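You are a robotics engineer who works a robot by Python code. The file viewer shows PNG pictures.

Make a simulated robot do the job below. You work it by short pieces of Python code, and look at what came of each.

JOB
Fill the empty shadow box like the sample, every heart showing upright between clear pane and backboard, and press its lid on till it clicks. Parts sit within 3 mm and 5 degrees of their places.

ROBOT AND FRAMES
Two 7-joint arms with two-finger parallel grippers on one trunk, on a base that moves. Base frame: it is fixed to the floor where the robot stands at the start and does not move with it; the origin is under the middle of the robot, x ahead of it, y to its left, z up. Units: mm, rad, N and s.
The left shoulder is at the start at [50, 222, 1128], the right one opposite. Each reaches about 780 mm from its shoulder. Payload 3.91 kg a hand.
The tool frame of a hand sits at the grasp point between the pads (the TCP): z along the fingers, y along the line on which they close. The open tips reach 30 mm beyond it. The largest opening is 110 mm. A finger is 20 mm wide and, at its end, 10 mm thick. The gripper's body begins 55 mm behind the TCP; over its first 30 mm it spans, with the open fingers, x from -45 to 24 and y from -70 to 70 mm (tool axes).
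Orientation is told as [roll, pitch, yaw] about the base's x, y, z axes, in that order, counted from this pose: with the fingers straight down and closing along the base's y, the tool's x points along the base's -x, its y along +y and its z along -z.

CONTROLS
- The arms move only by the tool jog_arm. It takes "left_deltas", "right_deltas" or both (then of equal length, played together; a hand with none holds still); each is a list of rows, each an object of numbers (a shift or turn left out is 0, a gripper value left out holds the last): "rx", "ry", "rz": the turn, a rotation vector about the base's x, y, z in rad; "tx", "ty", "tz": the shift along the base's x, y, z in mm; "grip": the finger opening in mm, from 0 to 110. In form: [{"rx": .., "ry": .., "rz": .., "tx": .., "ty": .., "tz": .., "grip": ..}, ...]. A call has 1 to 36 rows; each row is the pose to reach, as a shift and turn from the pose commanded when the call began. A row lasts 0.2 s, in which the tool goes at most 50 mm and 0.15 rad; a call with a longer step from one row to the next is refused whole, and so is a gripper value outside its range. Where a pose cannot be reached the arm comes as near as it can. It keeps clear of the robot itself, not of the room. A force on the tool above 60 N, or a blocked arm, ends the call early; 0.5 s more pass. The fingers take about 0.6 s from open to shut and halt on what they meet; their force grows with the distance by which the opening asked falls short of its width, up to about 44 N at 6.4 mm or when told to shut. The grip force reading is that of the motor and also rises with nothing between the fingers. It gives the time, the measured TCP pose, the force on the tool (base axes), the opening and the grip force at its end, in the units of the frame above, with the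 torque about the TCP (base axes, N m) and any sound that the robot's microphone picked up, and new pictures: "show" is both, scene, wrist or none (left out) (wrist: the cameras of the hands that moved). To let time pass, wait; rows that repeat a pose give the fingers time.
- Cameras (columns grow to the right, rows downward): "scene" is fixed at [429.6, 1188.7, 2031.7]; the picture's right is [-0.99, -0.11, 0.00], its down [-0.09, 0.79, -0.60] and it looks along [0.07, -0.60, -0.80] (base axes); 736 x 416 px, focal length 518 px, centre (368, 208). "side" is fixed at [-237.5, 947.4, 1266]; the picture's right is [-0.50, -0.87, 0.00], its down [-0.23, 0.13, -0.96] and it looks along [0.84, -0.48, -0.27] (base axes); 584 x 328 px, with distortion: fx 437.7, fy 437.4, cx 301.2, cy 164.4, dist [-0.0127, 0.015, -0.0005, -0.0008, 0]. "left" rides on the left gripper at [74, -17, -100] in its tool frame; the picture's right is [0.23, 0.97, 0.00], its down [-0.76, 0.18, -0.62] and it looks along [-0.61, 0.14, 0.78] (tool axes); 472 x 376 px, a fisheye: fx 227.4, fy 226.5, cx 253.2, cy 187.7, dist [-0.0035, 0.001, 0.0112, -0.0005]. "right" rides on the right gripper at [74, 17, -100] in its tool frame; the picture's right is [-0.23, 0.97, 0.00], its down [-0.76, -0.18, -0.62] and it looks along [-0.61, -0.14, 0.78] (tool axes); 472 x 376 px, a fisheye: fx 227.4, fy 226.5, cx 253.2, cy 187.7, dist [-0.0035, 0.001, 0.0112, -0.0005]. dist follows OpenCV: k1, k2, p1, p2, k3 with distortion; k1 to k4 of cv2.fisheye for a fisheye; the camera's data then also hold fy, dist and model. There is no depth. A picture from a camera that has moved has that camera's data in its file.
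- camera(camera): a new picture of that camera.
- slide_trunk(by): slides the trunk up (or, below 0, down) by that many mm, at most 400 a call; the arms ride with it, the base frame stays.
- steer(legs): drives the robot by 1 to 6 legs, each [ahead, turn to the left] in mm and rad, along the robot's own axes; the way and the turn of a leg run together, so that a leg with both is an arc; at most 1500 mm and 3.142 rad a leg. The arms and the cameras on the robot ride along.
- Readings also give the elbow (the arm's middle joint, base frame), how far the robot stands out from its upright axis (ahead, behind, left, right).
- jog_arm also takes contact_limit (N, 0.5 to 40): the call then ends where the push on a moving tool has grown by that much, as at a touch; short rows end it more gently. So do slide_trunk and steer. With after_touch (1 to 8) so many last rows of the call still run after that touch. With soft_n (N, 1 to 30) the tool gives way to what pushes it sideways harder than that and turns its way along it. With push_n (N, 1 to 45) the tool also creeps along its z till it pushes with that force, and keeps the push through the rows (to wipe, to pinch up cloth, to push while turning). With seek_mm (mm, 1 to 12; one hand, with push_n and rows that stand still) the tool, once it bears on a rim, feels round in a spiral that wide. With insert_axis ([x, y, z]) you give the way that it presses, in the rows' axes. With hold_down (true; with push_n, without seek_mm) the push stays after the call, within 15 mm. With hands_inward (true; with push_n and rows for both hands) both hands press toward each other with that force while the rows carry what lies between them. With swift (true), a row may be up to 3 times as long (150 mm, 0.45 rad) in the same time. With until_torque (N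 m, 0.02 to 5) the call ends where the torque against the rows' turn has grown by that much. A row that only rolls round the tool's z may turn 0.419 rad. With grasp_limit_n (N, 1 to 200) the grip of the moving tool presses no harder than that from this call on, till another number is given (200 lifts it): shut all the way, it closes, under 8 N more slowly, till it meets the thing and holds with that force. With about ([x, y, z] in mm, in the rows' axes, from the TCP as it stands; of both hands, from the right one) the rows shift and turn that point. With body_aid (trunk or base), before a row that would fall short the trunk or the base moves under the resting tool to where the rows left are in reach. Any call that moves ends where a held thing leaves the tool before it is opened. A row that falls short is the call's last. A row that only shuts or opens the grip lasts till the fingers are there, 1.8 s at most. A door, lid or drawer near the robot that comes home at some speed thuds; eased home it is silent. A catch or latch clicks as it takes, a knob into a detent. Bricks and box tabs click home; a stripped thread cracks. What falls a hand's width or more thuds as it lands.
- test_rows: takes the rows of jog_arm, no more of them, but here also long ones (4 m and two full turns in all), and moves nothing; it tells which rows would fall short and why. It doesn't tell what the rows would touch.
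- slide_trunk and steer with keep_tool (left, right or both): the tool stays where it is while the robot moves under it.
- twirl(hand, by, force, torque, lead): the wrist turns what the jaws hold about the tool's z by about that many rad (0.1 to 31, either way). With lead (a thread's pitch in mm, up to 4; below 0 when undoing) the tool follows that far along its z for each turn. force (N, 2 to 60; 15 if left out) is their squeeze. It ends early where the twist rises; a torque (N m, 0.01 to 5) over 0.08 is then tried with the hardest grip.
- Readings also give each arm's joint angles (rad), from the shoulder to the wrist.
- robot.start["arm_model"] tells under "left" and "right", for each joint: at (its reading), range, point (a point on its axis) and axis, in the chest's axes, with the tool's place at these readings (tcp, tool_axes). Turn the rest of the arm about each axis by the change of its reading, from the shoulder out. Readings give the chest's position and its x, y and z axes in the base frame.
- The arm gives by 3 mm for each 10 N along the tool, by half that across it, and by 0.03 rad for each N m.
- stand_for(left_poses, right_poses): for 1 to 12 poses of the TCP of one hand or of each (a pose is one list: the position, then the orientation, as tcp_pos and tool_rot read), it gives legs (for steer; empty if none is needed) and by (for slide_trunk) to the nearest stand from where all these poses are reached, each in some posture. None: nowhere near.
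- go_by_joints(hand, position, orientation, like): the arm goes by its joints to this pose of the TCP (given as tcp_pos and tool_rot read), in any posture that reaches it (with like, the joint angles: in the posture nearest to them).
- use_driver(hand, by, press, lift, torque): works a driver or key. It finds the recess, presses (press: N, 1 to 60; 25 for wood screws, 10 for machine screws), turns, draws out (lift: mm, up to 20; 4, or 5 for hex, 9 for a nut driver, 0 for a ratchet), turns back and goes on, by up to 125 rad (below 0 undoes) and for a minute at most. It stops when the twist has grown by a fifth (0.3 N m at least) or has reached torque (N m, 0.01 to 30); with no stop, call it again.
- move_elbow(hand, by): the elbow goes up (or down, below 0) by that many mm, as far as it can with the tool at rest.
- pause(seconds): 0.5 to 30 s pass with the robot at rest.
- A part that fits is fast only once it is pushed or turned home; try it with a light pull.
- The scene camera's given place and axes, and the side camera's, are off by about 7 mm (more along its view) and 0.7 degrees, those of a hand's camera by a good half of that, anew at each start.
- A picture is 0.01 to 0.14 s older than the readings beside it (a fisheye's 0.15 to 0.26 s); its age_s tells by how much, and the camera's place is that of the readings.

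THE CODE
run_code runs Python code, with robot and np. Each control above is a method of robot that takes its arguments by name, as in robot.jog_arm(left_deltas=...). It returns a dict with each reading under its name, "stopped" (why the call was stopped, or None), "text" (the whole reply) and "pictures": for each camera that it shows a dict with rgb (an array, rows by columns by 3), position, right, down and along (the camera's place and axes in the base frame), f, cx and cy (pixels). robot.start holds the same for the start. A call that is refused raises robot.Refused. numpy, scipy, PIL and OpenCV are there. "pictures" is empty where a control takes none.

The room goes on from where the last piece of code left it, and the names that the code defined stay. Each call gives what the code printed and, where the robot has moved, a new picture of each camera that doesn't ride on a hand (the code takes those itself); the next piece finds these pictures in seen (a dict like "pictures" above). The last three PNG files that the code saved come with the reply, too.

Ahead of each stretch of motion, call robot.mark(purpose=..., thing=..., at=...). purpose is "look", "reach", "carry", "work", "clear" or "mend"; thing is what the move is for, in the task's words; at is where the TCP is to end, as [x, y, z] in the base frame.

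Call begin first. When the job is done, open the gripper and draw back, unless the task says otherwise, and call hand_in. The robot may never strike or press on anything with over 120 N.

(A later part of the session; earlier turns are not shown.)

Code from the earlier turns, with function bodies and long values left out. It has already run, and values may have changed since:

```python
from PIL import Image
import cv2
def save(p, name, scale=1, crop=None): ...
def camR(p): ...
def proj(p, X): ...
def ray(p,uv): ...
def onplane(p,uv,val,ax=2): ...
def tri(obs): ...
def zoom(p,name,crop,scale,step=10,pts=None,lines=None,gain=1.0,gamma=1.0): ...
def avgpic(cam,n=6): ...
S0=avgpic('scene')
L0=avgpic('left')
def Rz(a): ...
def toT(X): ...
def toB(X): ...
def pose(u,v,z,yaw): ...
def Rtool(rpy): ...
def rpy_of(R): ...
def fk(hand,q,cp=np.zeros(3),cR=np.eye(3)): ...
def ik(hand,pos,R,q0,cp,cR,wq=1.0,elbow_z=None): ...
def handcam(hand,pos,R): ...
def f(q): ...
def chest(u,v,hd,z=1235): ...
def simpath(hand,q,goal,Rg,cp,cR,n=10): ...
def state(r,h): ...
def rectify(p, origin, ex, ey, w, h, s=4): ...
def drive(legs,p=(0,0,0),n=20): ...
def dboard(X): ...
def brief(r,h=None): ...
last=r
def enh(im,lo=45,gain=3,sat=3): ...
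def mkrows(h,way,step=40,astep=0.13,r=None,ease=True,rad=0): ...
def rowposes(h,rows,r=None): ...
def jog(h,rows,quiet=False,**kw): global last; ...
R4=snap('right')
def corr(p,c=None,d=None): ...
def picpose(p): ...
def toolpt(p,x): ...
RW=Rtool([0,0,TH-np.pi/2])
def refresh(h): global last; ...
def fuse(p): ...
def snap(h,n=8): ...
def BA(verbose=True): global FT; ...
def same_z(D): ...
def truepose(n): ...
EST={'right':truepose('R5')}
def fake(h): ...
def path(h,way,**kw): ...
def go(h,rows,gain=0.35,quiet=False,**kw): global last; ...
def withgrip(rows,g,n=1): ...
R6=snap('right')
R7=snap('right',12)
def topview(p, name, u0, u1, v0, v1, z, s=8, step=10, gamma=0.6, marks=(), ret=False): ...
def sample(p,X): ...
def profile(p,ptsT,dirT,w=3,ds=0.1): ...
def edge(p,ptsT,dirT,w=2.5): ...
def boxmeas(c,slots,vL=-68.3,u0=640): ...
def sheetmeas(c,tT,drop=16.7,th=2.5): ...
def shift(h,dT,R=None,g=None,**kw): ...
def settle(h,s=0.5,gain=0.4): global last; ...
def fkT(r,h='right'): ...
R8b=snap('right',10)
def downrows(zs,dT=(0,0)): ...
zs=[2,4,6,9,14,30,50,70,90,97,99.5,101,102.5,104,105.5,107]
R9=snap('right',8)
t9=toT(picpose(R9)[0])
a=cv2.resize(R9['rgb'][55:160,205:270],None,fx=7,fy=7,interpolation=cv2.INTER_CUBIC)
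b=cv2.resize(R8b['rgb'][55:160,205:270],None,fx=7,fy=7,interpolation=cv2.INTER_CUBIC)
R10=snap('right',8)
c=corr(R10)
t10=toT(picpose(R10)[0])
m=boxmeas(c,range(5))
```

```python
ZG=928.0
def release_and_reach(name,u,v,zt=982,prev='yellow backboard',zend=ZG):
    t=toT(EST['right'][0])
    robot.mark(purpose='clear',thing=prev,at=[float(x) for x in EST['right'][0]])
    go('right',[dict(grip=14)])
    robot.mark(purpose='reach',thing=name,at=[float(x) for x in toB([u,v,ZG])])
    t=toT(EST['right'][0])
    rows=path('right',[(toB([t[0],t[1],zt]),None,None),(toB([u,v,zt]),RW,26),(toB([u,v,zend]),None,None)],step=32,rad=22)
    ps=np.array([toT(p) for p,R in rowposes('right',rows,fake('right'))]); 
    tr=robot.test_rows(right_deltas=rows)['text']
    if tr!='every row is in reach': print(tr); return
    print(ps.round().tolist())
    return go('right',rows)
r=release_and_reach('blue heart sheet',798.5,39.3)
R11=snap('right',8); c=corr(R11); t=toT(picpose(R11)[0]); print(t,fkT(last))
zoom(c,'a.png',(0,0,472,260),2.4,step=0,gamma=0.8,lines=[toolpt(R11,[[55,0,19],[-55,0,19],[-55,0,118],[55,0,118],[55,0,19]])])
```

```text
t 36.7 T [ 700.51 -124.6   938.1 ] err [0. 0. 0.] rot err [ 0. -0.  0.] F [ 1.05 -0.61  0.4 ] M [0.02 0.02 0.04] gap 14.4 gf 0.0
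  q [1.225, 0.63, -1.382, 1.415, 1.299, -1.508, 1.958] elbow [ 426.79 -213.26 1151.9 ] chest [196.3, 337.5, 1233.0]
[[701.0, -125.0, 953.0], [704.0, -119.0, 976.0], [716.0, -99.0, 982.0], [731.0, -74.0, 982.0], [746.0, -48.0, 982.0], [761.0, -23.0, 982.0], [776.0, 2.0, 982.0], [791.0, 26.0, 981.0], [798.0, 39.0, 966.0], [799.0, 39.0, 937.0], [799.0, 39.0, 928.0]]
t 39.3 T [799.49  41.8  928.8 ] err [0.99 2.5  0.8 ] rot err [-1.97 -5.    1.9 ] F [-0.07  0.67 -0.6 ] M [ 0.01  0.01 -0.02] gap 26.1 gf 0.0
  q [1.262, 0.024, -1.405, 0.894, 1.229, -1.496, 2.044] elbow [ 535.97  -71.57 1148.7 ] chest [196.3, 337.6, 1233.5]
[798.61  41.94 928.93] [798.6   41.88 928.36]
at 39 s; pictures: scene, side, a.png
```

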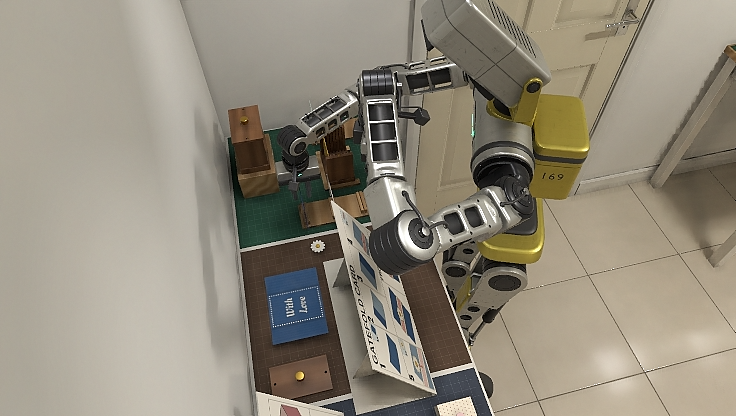

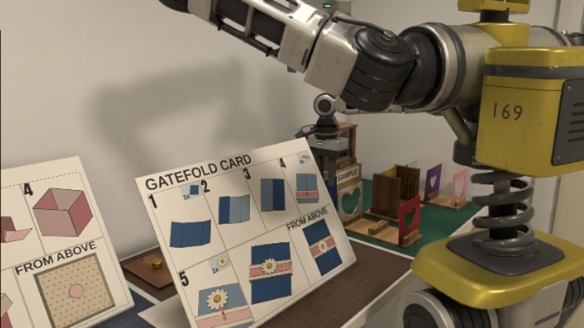

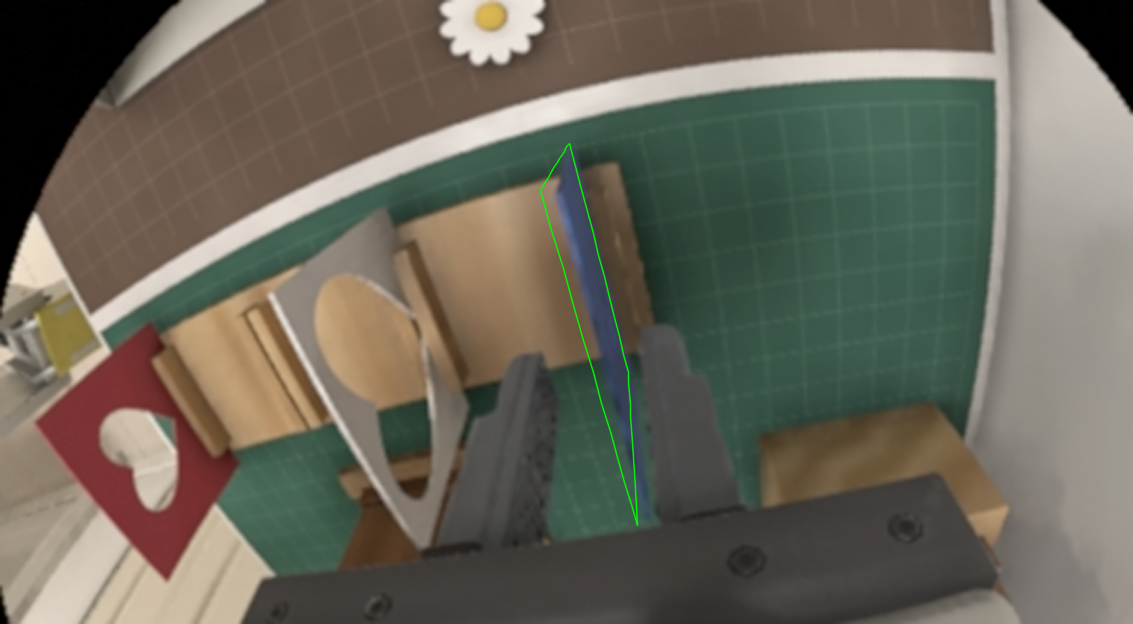

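```python
def inhand(p,drop):
    c=corr(p); t=toT(picpose(p)[0]); s=sheetmeas(c,t,drop,2.2)
    return dict(utop=s['utop']-t[0],ubot=s['ubot']-t[0],ubot2=s['ubot2']-t[0],vl=np.array(s['vl'])-t[1])
def grip_sheet():
    global G,drop
    go('right',[dict(grip=0)])
    G=snap('right',8); t=toT(picpose(G)[0]); drop=(2*t[2]+fkT(last)[2])/3-908.9
    print(t,'drop',drop,inhand(G,drop))
    c=corr(G)
    a=topview(c,'',t[0]-10,t[0]+14,t[1]+40,t[1]+66,t[2]-drop,20,5,marks=[(t[0],t[1]+55)],ret=True); b=topview(c,'',t[0]-14,t[0]+10,t[1]+40,t[1]+66,t[2]-drop-99.5,20,5,marks=[(t[0],t[1]+55)],ret=True)
    Image.fromarray(np.hstack([a[:515],b[:515]])).save('a.png')
print('yellow ref',inhand(R6,16.2),inhand(R7,16.2),inhand(R8b,16.2))
grip_sheet()
```

```text
yellow ref {'utop': np.float64(0.15541022066349797), 'ubot': np.float64(-2.0816436001518923), 'ubot2': np.float64(-1.8880061789836873), 'vl': array([56.5 , 54.83])} {'utop': np.float64(0.10609566506332158), 'ubot': np.float64(-0.4103632658366223), 'ubot2': np.float64(-0.1945685646446691), 'vl': array([55.41, 55.5 ])} {'utop': np.float64(0.138271070456085), 'ubot': np.float64(-0.3009564554413373), 'ubot2': np.float64(-0.1138532311020981), 'vl': array([55.4 , 55.54])}
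t 39.9 T [799.73  41.29 928.8 ] err [0.88 1.11 0.52] rot err [-1.28 -3.25  1.24] F [ 0.2   0.25 -0.5 ] M [ 0.03 -0.03 -0.01] gap 0.2 gf 43.1
  q [1.262, 0.024, -1.405, 0.894, 1.229, -1.494, 2.044] elbow [ 535.97  -71.57 1148.7 ] chest [196.4, 337.5, 1233.4]
[798.82  41.45 928.92] drop 19.797354174344946 {'utop': np.float64(0.19351289136750438), 'ubot': np.float64(-0.0993258988580692), 'ubot2': np.float64(-0.597056571485723), 'vl': array([55.07, 52.95])}
at 40 s; pictures: scene, side, a.png
```

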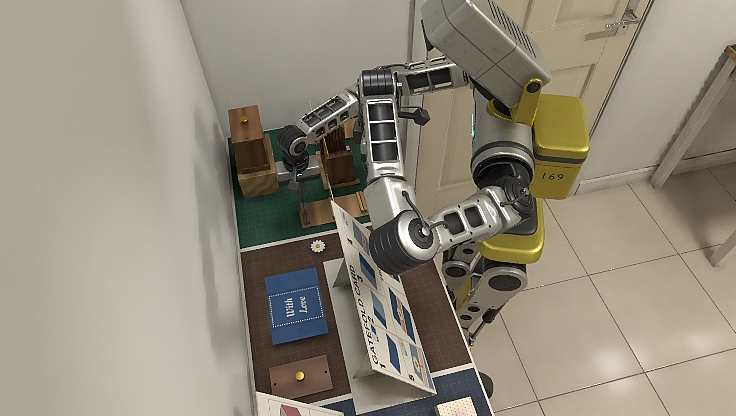

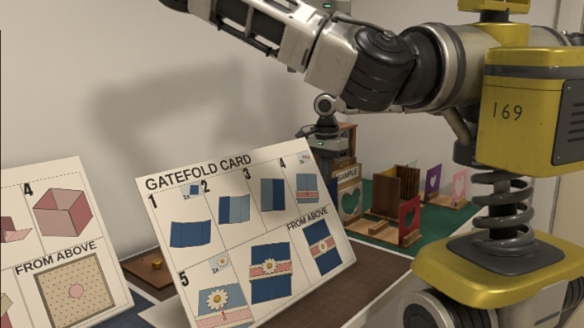

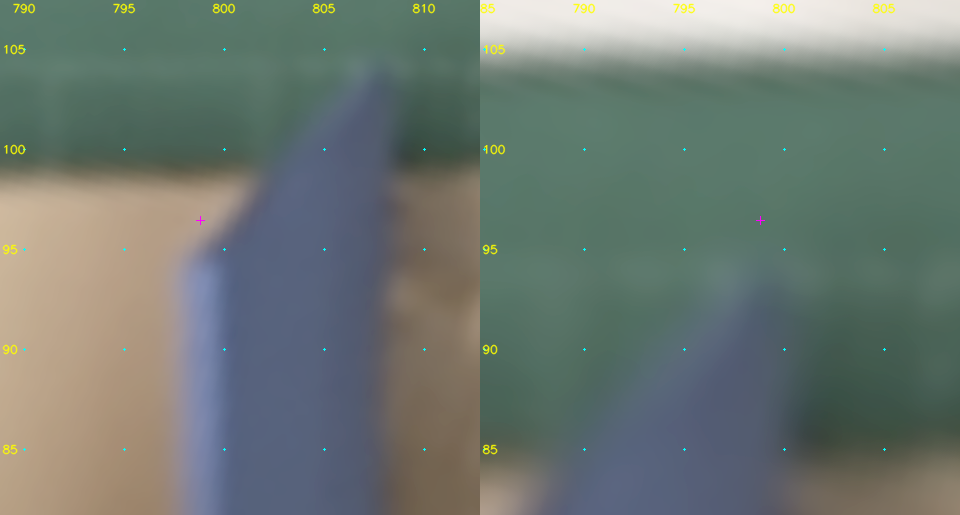

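```python
ZT=922.5
def carry(name,slot,vl,zc=1068):
    u=640+10*(slot-1); v=-69.3-vl; z=ZT+7+99.5+drop
    robot.mark(purpose='carry',thing=name,at=[float(x) for x in toB([u,v,954])])
    t=toT(EST['right'][0])
    e=np.array([u-t[0],v-t[1]]); e/=np.linalg.norm(e)
    rows=path('right',[(toB([t[0],t[1],zc+2]),RW,None),(toB([u-10*e[0],v-10*e[1],zc]),None,None),(toB([u,v,z+2]),None,None)],step=38,rad=30)
    rows.append(dict(rows[-1],tz=rows[-1]['tz']-2))
    ps=np.array([toT(p) for p,R in rowposes('right',rows,fake('right'))]); print(ps.round().tolist())
    tr=robot.test_rows(right_deltas=rows)['text']
    if tr!='every row is in reach': print(tr); return
    r=go('right',rows)
    if not r['stopped']: settle('right')
def hover(slot):
    global Hh
    Hh=snap('right',10); c=corr(Hh); t=toT(picpose(Hh)[0]); print('tcp',t,fkT(last))
    m=boxmeas(c,range(max(1,slot-2))); print({k:np.round(v,2) for k,v in m.items()})
    print('right in',[-179.6+edge(c,[(u+d,-179.6,ZT) for d in(-1,0,1)],(0,1,0)) for u in (640,650)])
    print({k:np.round(v,2) for k,v in sheetmeas(c,t,drop,2.2).items()})
    u=640+10*(slot-1)
    a=topview(c,'',u-25,u+20,-92,-54,ZT,16,5,ret=True)
    b=topview(c,'',u-9,u+10,-79,-60,t[2]-drop,32,2,ret=True)
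    Image.fromarray(np.hstack([a,b])).save('a.png')
carry('blue heart sheet',6,53.2); hover(6); H6=Hh
```

```text
[[799.0, 41.0, 946.0], [799.0, 41.0, 982.0], [799.0, 41.0, 1017.0], [798.0, 39.0, 1051.0], [788.0, 24.0, 1068.0], [769.0, -4.0, 1069.0], [750.0, -33.0, 1069.0], [730.0, -63.0, 1069.0], [710.0, -92.0, 1068.0], [693.0, -118.0, 1060.0], [690.0, -122.0, 1051.0], [690.0, -122.0, 1049.0]]
t 42.6 T [ 688.53 -122.38 1049.4 ] err [-1.47  0.12  0.6 ] rot err [ 1.99  4.02 -0.1 ] F [ 0.27  0.43 -0.1 ] M [-0.03  0.    0.  ] gap 0.2 gf 43.0
  q [1.368, 0.675, -1.25, 1.539, 1.407, -1.759, 2.011] elbow [ 426.93 -226.33 1187.9 ] chest [196.8, 338.0, 1233.9]
settled [ 688.7  -122.23 1049.5 ] F [-0.21  0.29  0.2 ] q [1.368, 0.675, -1.25, 1.539, 1.407, -1.759, 2.011] [196.9, 338.0, 1233.9]
tcp [ 687.99 -122.34 1049.98] [ 689.5  -122.02 1050.7 ]
{'in': array([-68.59, -68.71, -68.73, -68.72]), 'out': np.float64(-57.91), 'front': np.float64(628.32), 'back': np.float64(710.92), 'ribs': array([643.41, 653.47, 663.5 , 673.54])}
right in [-180.18531539997122, -181.49465654594465]
{'utop': np.float64(687.95), 'utop2': np.float64(687.86), 'ubot': np.float64(686.68), 'ubot2': np.float64(687.18), 'vl': array([-69.43, -65.91])}
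at 43 s; pictures: scene, side, a.png
```

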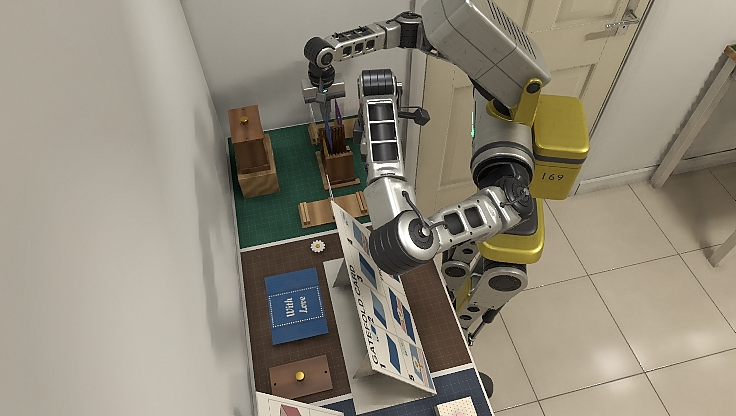

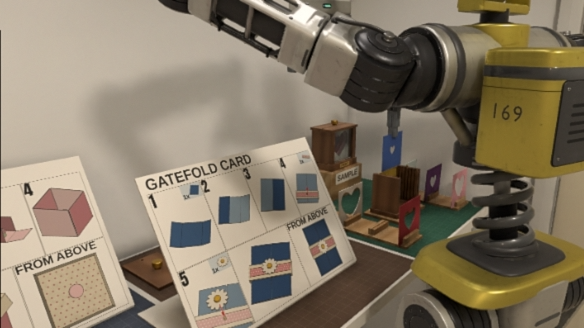

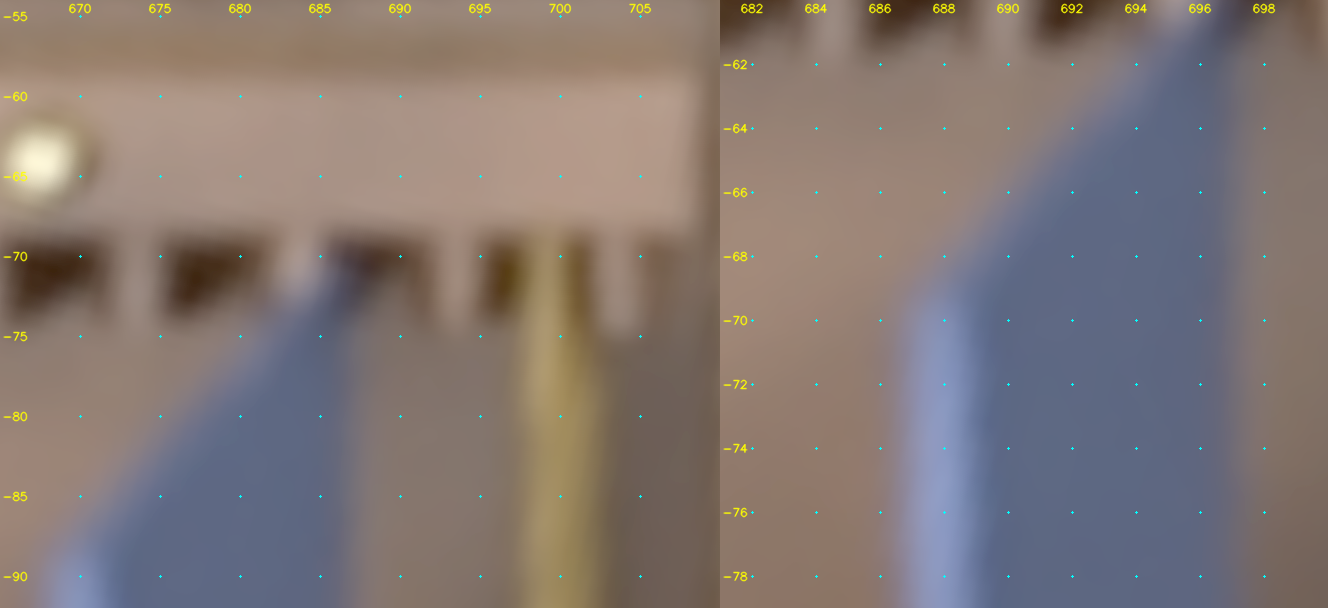

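```python
def insert(du,dv,dv_end=None,zend=954.5,z0=None,lim=5):
    z0=z0 or toT(picpose(Hh)[0])[2]; D=z0-zend; gap=z0-drop-99.5-ZT
    dv_end=dv+0.3 if dv_end is None else dv_end
    zs=[gap*0.3,gap*0.6,gap*0.85,gap+1,gap+3,gap+6,gap+11,40,60,80,D-5,D-2,D]
    rows=[]
    for z in zs:
        f=np.clip((z-20)/60,0,1); rows+=downrows([z],(du,dv+(dv_end-dv)*f))
    r=go('right',rows,contact_limit=lim)
    global I_
    I_=snap('right',8); c=corr(I_); t=toT(picpose(I_)[0]); print(t,fkT(last))
    a=topview(c,'',622,718,-100,-50,ZT,10,5,ret=True)
    d=avgpic('side',4)['rgb'][135:235,355:435]; d=cv2.resize(d,None,fx=5,fy=5,interpolation=cv2.INTER_CUBIC)
    Image.fromarray(np.hstack([a,((d/255.)**0.7*255).astype(np.uint8)])).save('b.png')
    return r
r=insert(1.2,-0.45)
```

```text
t 48.2 T [ 691.29 -122.44  953.8 ] err [0.91 0.07 0.08] rot err [ 0.17  1.57 -0.04] F [ 0.56 -0.21 -0.3 ] M [-0.03  0.01  0.01] gap 0.2 gf 43.1
  q [1.211, 0.66, -1.325, 1.48, 1.29, -1.567, 1.974] elbow [ 418.55 -220.75 1151.7 ] chest [196.5, 337.2, 1234.7]
[ 690.98 -122.83  954.05] [ 690.75 -124.05  954.73]
at 48 s; pictures: scene, side, b.png
```

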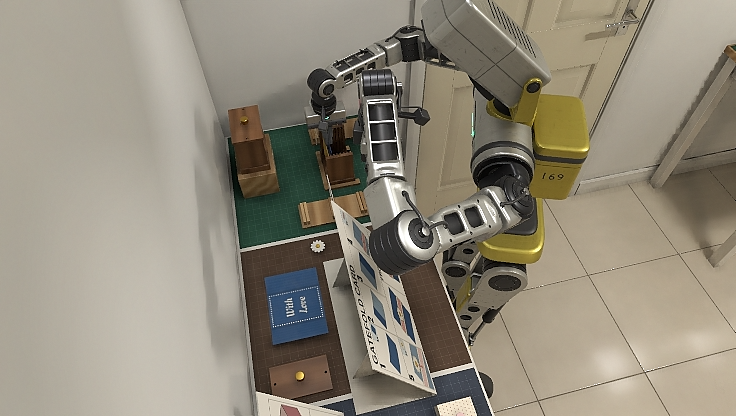

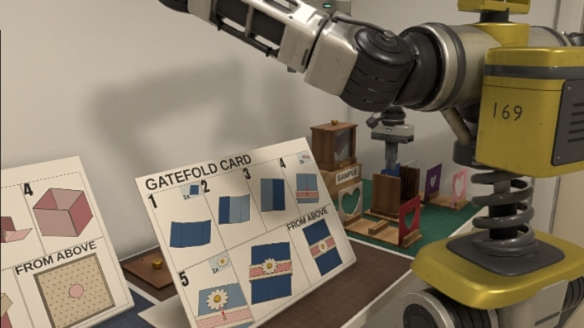

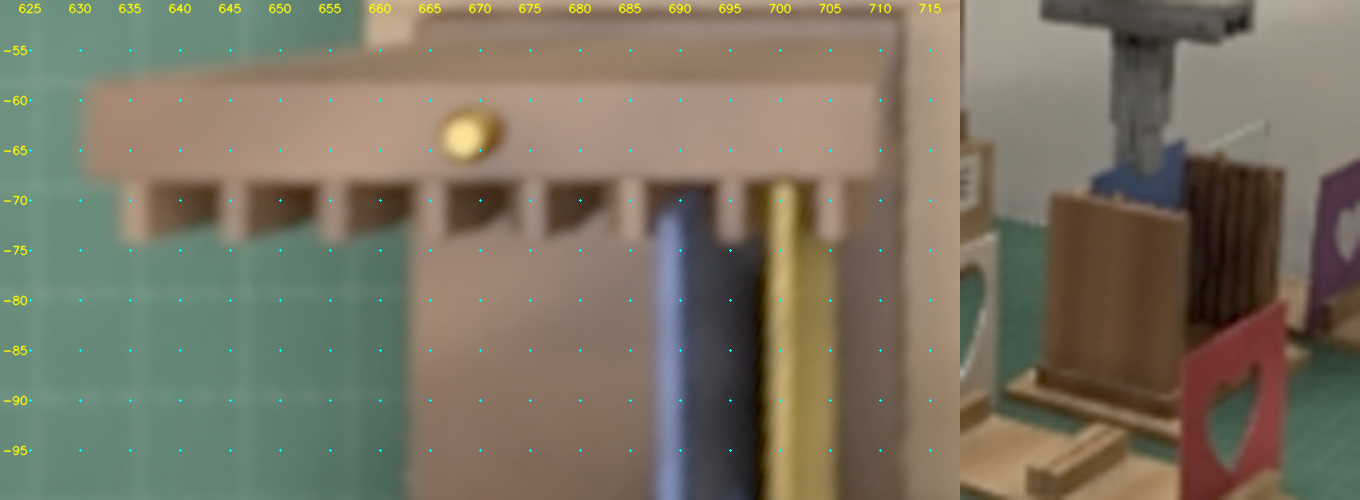

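```python
def release(prev):
    robot.mark(purpose='clear',thing=prev,at=[float(x) for x in EST['right'][0]])
    go('right',[dict(grip=14)])
    p=snap('right',8); c=corr(p)
    a=topview(c,'',622,718,-100,-50,ZT,10,5,ret=True)
    d=avgpic('side',4)['rgb'][135:235,355:435]; d=cv2.resize(d,None,fx=5,fy=5,interpolation=cv2.INTER_CUBIC)
    Image.fromarray(np.hstack([a,((d/255.)**0.7*255).astype(np.uint8)])).save('c.png')
def reach(name,u,v,zt=982,zend=ZG):
    robot.mark(purpose='reach',thing=name,at=[float(x) for x in toB([u,v,ZG])])
    t=toT(EST['right'][0])
    rows=path('right',[(toB([t[0],t[1],zt]),None,None),(toB([u,v,zt]),RW,26),(toB([u,v,zend]),None,None)],step=32,rad=22)
    ps=np.array([toT(p) for p,R in rowposes('right',rows,fake('right'))]); 
    tr=robot.test_rows(right_deltas=rows)['text']
    if tr!='every row is in reach': print(tr); return
    print(ps.round().tolist())
    return go('right',rows)
release('blue heart sheet')
topview(corr(H6),'a.png',520,740,-345,-205,909,5)
topview(corr(H6),'b.png',520,740,-365,-205,809.7,5)
```

```text
t 48.8 T [ 691.88 -122.56  954.4 ] err [ 1.19 -0.07  0.65] rot err [ 0.11  1.02 -0.03] F [0.03 0.95 0.1 ] M [ 0.02 -0.04 -0.03] gap 14.3 gf 0.1
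  q [1.211, 0.658, -1.325, 1.482, 1.288, -1.567, 1.977] elbow [ 420.21 -215.71 1151.9 ] chest [196.5, 337.1, 1234.7]
at 49 s; pictures: scene, side, c.png, a.png, b.png
```

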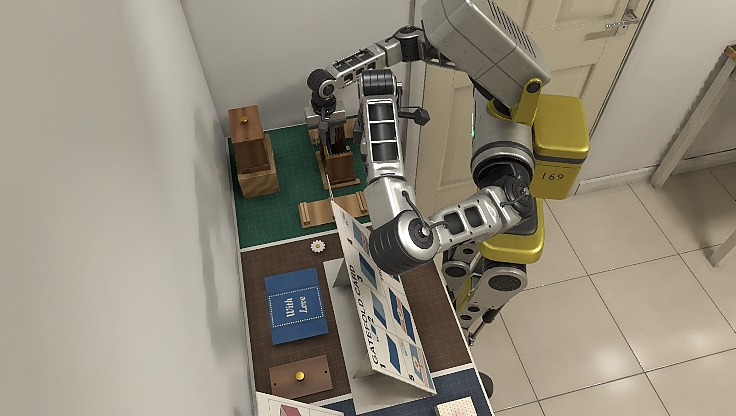

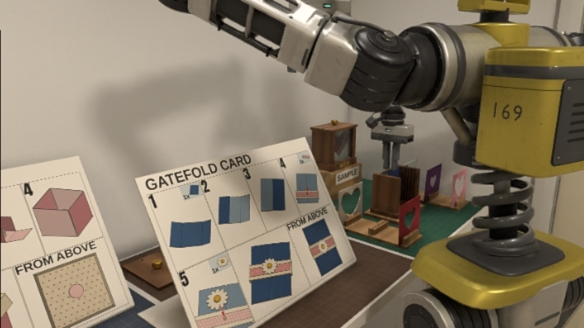

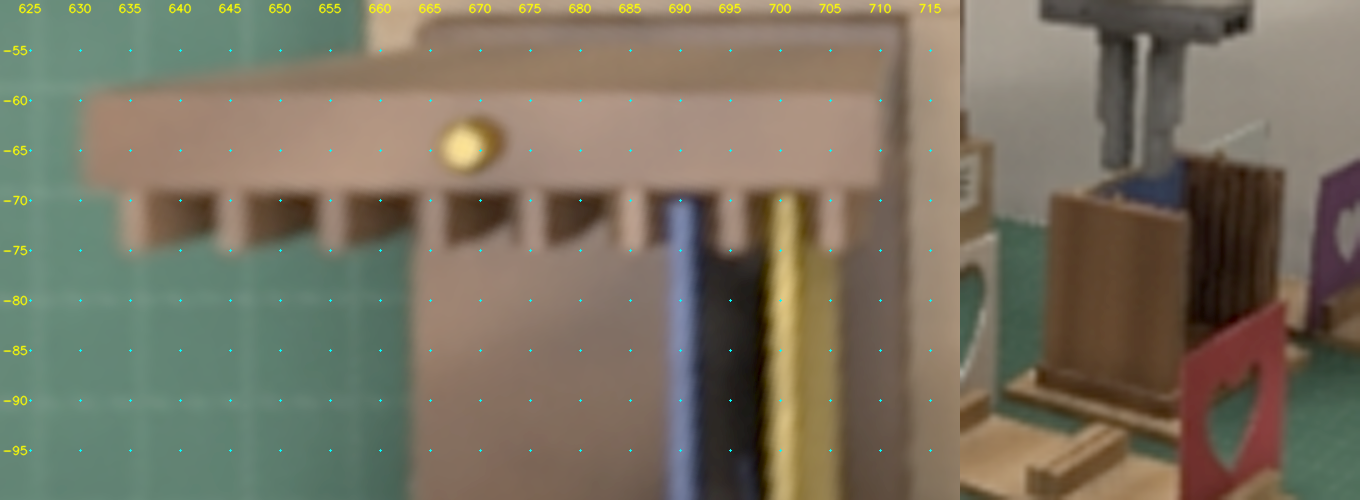

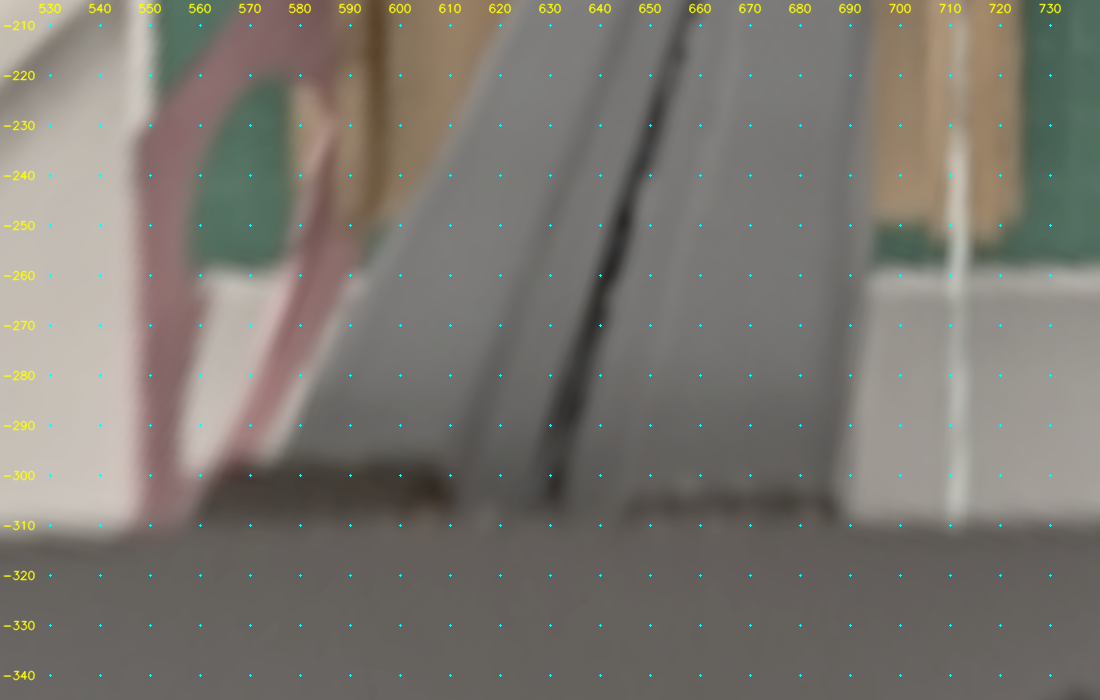

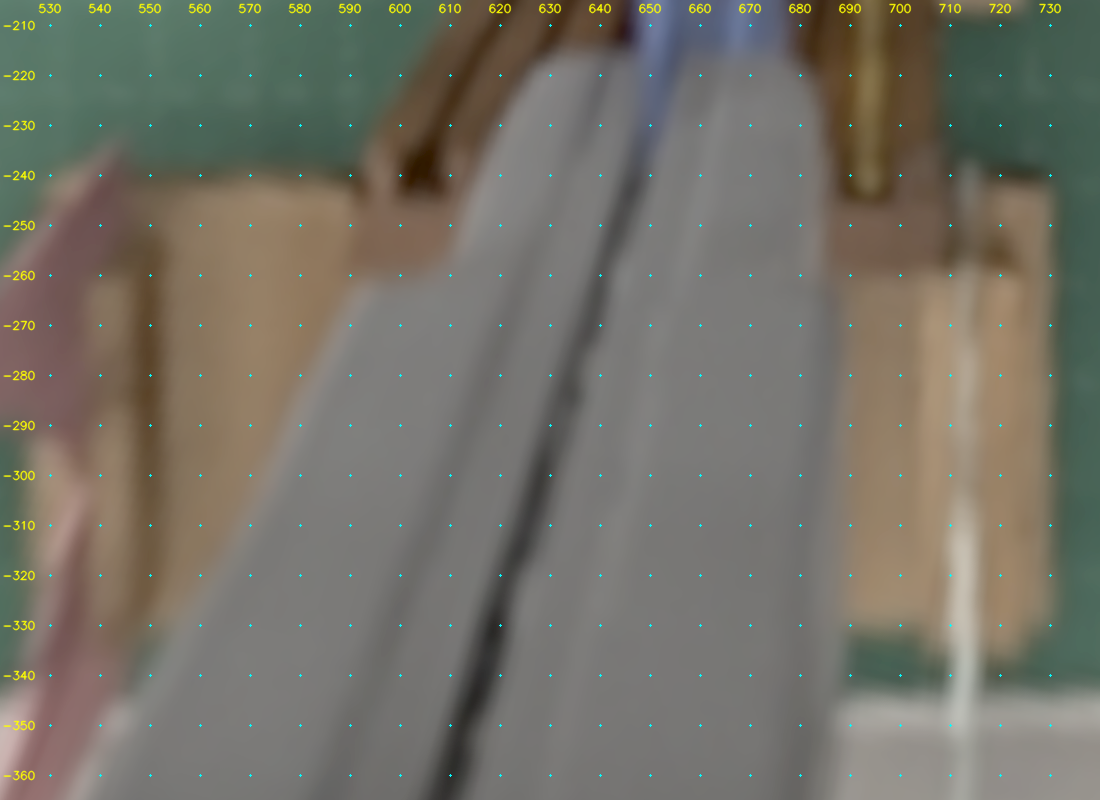

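```python
ims=[topview(corr(p),'',-100,700,-460,-280,0,1.5,20*2,ret=True) for p in (L0,R7,R4,S0)]
Image.fromarray(np.vstack(ims)).save('a.png')
t,R,q,cp,cR=state(last,'right'); print('shoulder',toT(fk('right',q,cp,cR)[2][1]))
for k,(u,v) in dict(purple=(629.5,-286.5),pink=(544.3,-286.5),clear=(715,-286.5),red=(544,39)).items():
    qq=q
    for z in (928,1070):
        o=simpath('right',qq,toB([u,v,z]),RW,cp,cR); qq,e,er,P=o[-1]; print(k,z,qq,round(e,1),toT(P[3]))
```

```text
shoulder [ 265.34   22.39 1234.7 ]
purple 928 [ 1.15  0.93 -1.29  1.29  1.35 -1.44  1.53] 0.0 [ 345.67 -255.14 1160.61]
purple 1070 [ 1.4   0.97 -1.22  1.37  1.43 -1.76  1.56] 0.0 [ 346.12 -263.65 1209.71]
pink 928 [ 1.06  1.22 -1.3   1.62  1.39 -1.37  1.59] 0.0 [ 262.84 -270.88 1180.38]
pink 1070 [ 1.31  1.26 -1.17  1.7   1.51 -1.73  1.6 ] 0.0 [ 259.42 -275.14 1214.54]
clear 928 [ 1.26  0.58 -1.3   0.77  1.32 -1.44  1.36] 0.0 [ 440.53 -206.95 1159.33]
clear 1070 [ 1.49  0.64 -1.27  0.89  1.36 -1.72  1.41] 0.0 [ 436.51 -221.46 1220.38]
red 928 [ 1.02  0.66 -1.45  2.2   1.09 -1.64  2.68] 0.0 [ 400.03 -211.01 1106.84]
red 1070 [ 1.29  0.61 -1.18  2.28  1.54 -1.89  2.81] 0.0 [ 436.23 -213.68 1171.2 ]
at 49 s; pictures: a.png
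```

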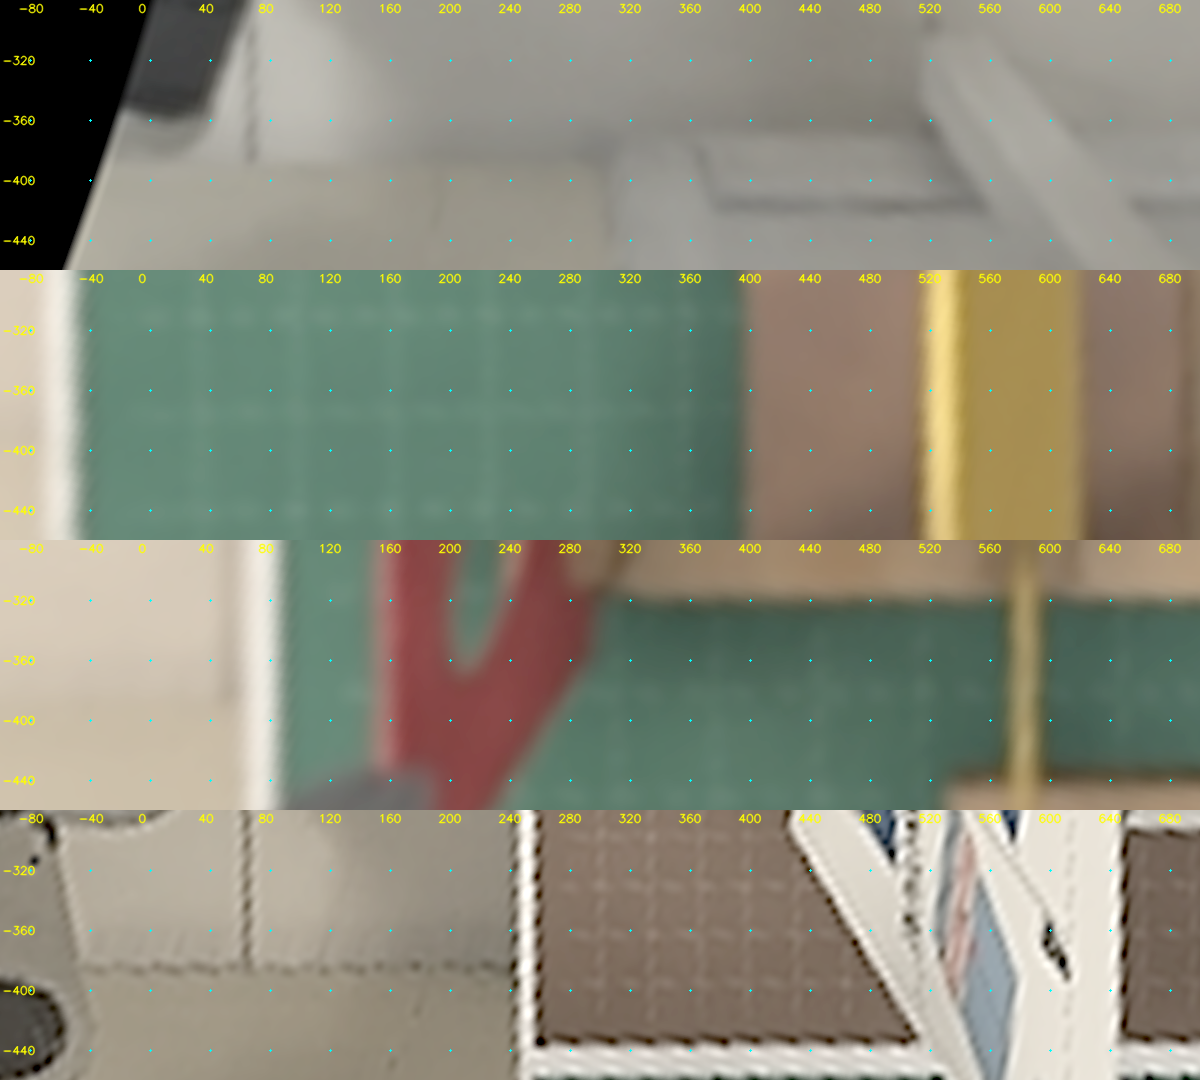

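```python
def pregrip():
    global Pg
    Pg=snap('right',8); c=corr(Pg); t=toT(picpose(Pg)[0]); print(t,fkT(last))
    zoom(c,'a.png',(110,20,380,240),4,step=0,gamma=0.8,lines=[toolpt(Pg,[[55,0,19],[-55,0,19],[-55,0,118],[55,0,118],[55,0,19]])])
r=reach('purple heart sheet',629.5,-286.5); pregrip()
```

```text
[[691.0, -123.0, 968.0], [685.0, -138.0, 981.0], [675.0, -165.0, 982.0], [665.0, -192.0, 982.0], [655.0, -219.0, 982.0], [644.0, -247.0, 982.0], [635.0, -273.0, 981.0], [630.0, -286.0, 965.0], [629.0, -287.0, 937.0], [629.0, -287.0, 928.0]]
t 51.2 T [ 629.36 -287.08  928.5 ] err [-0.14 -0.58  0.5 ] rot err [2.02 0.05 0.88] F [ 0.33 -0.55  0.4 ] M [-0.02  0.01  0.04] gap 25.5 gf 0.0
  q [1.157, 0.935, -1.306, 1.29, 1.361, -1.436, 1.524] elbow [ 345.47 -253.59 1161.7 ] chest [196.5, 337.1, 1234.4]
[ 629.65 -287.    928.4 ] [ 628.81 -287.44  928.56]
at 51 s; pictures: scene, side, a.png
```

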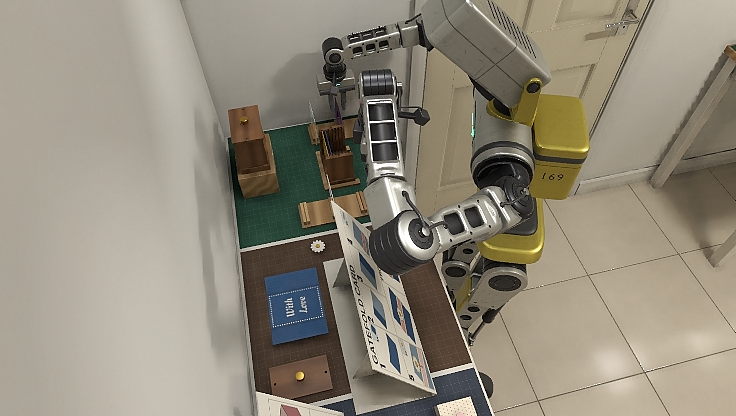

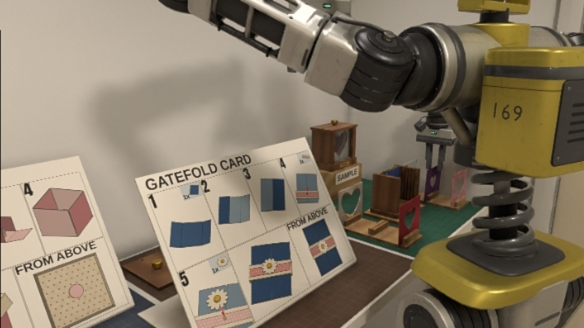

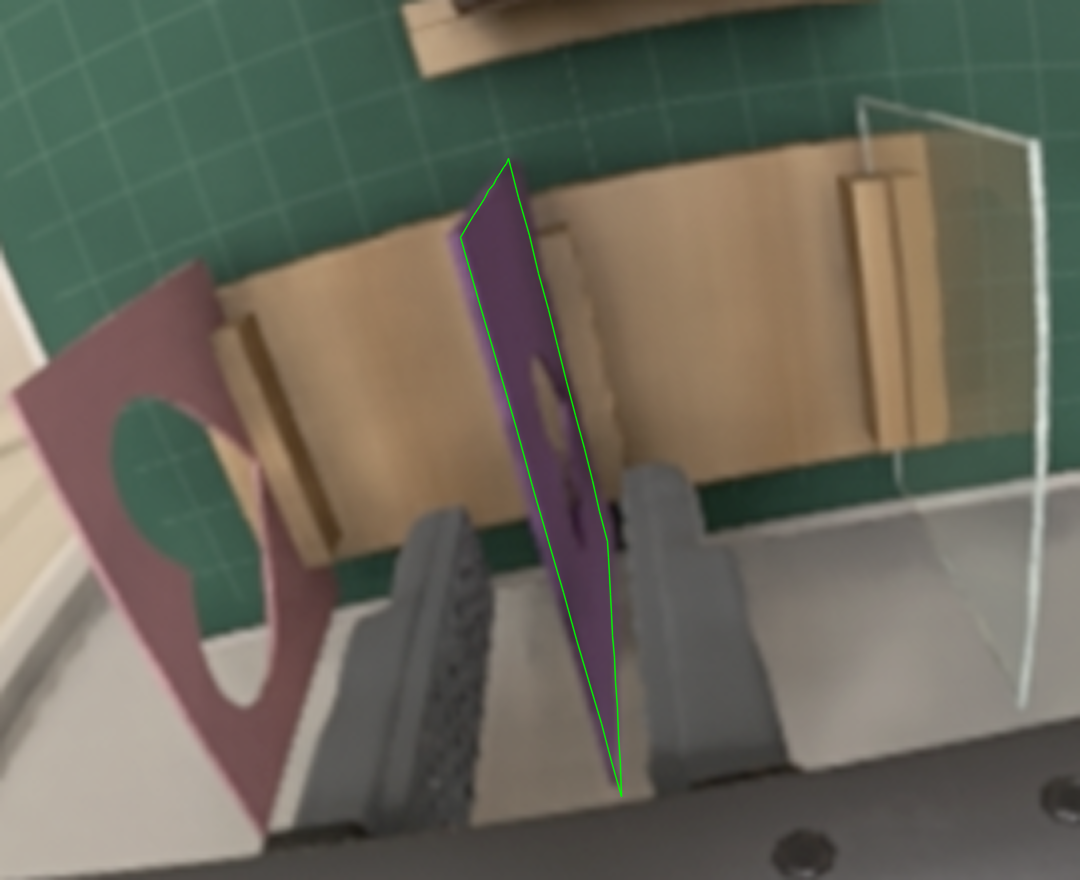

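```python
c=corr(Pg); Ppur=Pg
for k,uv,z in [('pinkTL',(112.1,117.9),909),('pinkBL',(159.6,84.1),809.7),('clrTL',(368.4,54.1),909),('clrTR',(365.1,197.1),909),('clrBL',(324.6,43.4),809.7),('clrBR',(335.1,142.1),809.7)]:
    print(k,toT(onplane(c,uv,z)))
grip_sheet()
```

```text
pinkTL [ 551.23 -231.74  909.  ]
pinkBL [ 547.1  -232.74  809.7 ]
clrTL [ 711.59 -230.38  909.  ]
clrTR [ 712.33 -338.75  909.  ]
clrBL [ 714.89 -231.03  809.7 ]
clrBR [ 716.21 -342.54  809.7 ]
t 51.8 T [ 629.84 -286.94  928.6 ] err [ 0.39 -0.24  0.43] rot err [ 1.31 -1.97  0.57] F [ 1.66 -0.41 -0.4 ] M [ 0.01 -0.07  0.03] gap 0.1 gf 42.9
  q [1.157, 0.935, -1.306, 1.292, 1.361, -1.435, 1.524] elbow [ 345.47 -253.59 1161.7 ] chest [196.6, 337.2, 1234.3]
[ 629.75 -287.05  928.52] drop 19.625501599593576 {'utop': np.float64(0.3512213654292964), 'ubot': np.float64(0.02322640063016479), 'ubot2': np.float64(-0.0995501917063848), 'vl': array([56.47, 54.45])}
at 52 s; pictures: scene, side, a.png
```

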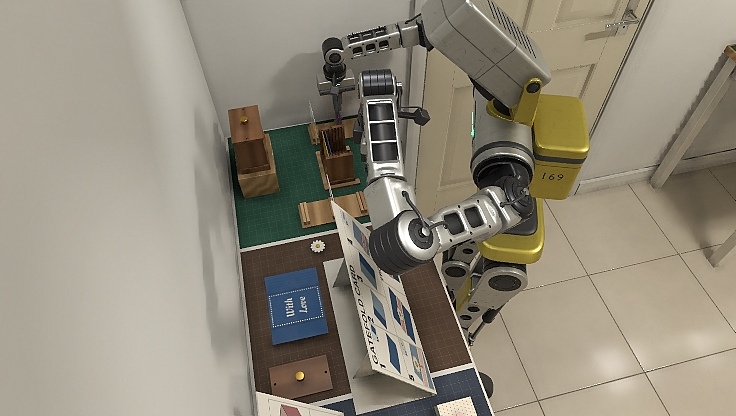

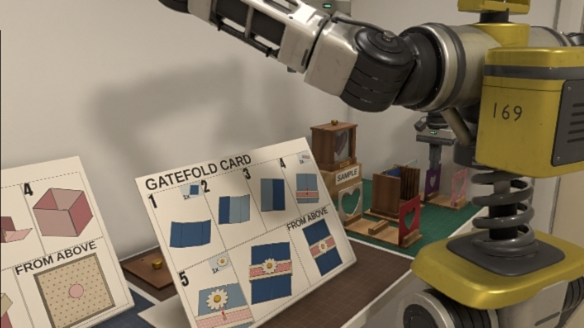

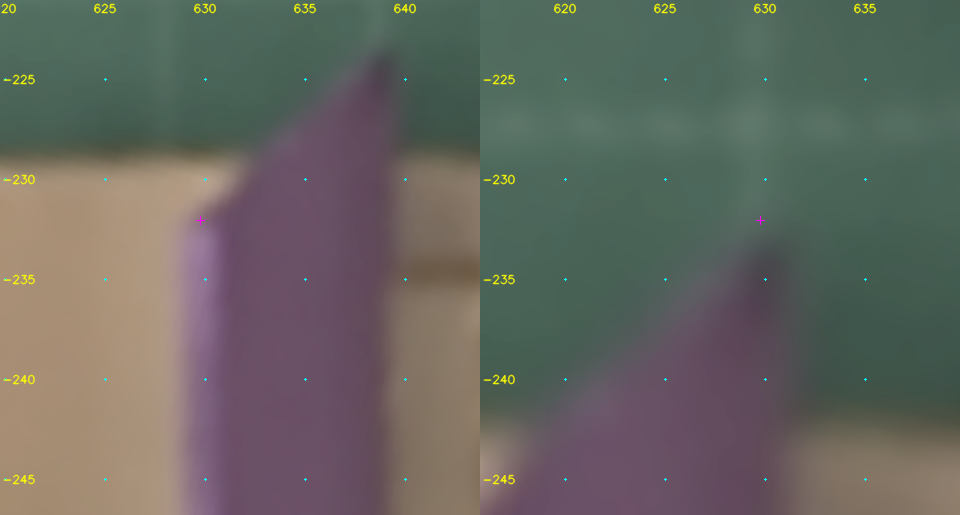

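```python
carry('purple heart sheet',5,54.9); hover(5); H5=Hh
```

```text
[[630.0, -287.0, 947.0], [630.0, -287.0, 983.0], [630.0, -287.0, 1020.0], [630.0, -284.0, 1053.0], [637.0, -264.0, 1069.0], [647.0, -230.0, 1069.0], [658.0, -195.0, 1069.0], [669.0, -160.0, 1068.0], [678.0, -130.0, 1060.0], [680.0, -124.0, 1051.0], [680.0, -124.0, 1049.0]]
t 54.3 T [ 678.96 -122.87 1048.5 ] err [-1.04  1.33 -0.13] rot err [-0.04  0.98  0.87] F [0.67 0.07 0.1 ] M [ 0.01 -0.03  0.01] gap 0.1 gf 43.2
  q [1.372, 0.714, -1.271, 1.588, 1.424, -1.74, 2.026] elbow [ 415.94 -231.19 1194.5 ] chest [196.6, 337.2, 1234.8]
settled [ 678.82 -123.24 1048.8 ] F [-0.71  0.37 -0.3 ] q [1.372, 0.714, -1.269, 1.588, 1.424, -1.74, 2.025] [196.5, 337.1, 1234.8]
tcp [ 678.96 -124.19 1048.48] [ 679.1  -124.32 1049.88]
{'in': array([-69.1 , -69.02, -69.1 ]), 'out': np.float64(-58.71), 'front': np.float64(629.9), 'back': np.float64(710.19), 'ribs': array([644.79, 654.76, 664.78])}
right in [-177.5077353512464, -177.55362117836466]
{'utop': np.float64(679.02), 'utop2': np.float64(678.93), 'ubot': np.float64(678.24), 'ubot2': np.float64(678.56), 'vl': array([-69.59, -67.05])}
at 55 s; pictures: scene, side, a.png
```

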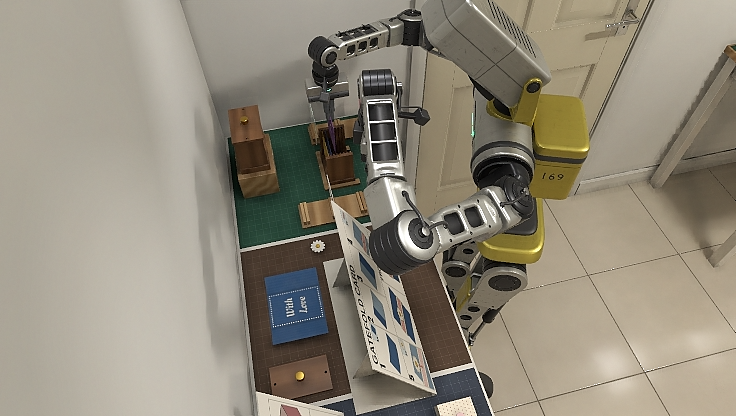

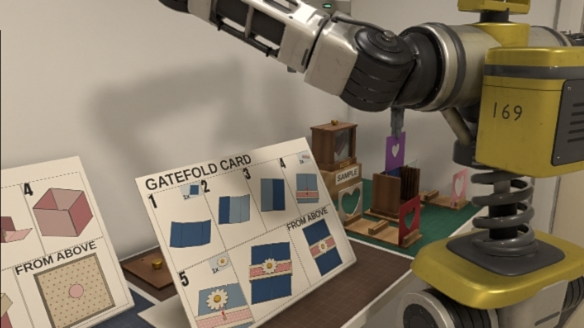

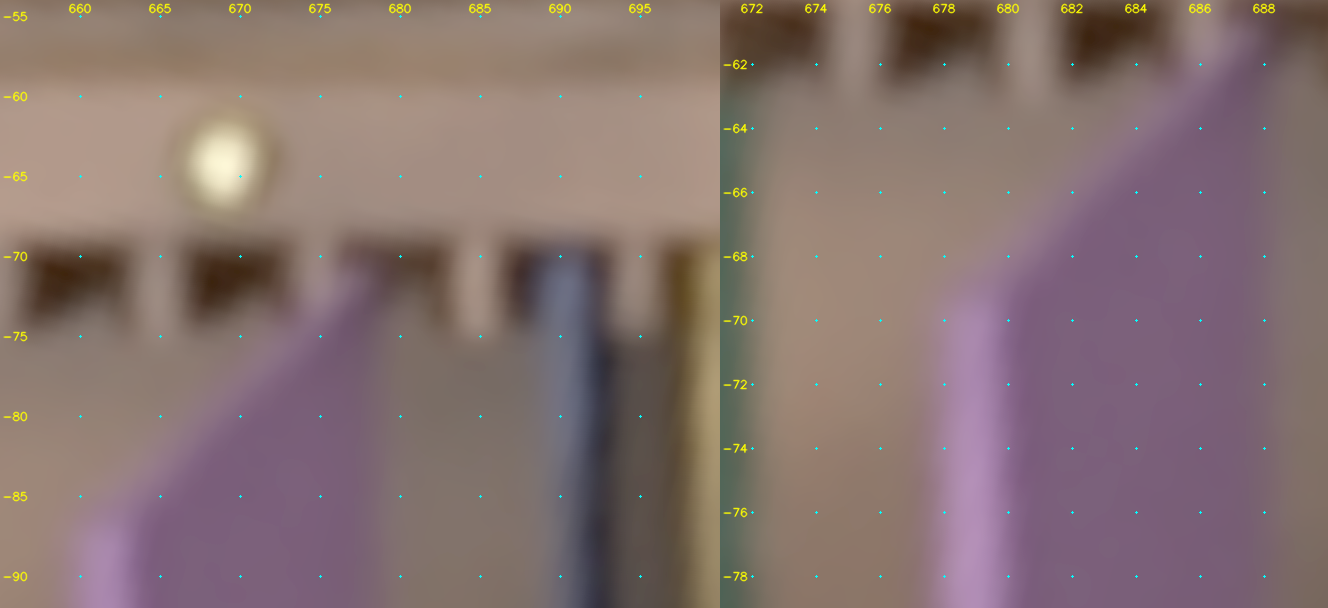

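```python
r=insert(1.0,-0.65)
if not r['stopped']: release('purple heart sheet')
```

```text
t 56.4 T [ 680.37 -124.24 1043.1 ] err [ 0.06 -0.36 88.41] rot err [-2.81 -2.22  0.34] F [ 0.51 -0.94  0.6 ] M [-0.02  0.02 -0.02] gap 0.1 gf 43.3
  q [1.361, 0.712, -1.272, 1.583, 1.41, -1.73, 2.023] elbow [ 414.98 -233.19 1190.2 ] chest [196.5, 337.2, 1234.7]
  !! stopped in row 5 (right hand): the force on the tool changed by as much as was asked; the commanded pose now lies on the row's line, as far along as the tool got
[ 680.45 -124.21 1043.4 ] [ 680.35 -125.4  1043.87]
at 56 s; pictures: scene, side, b.png
```

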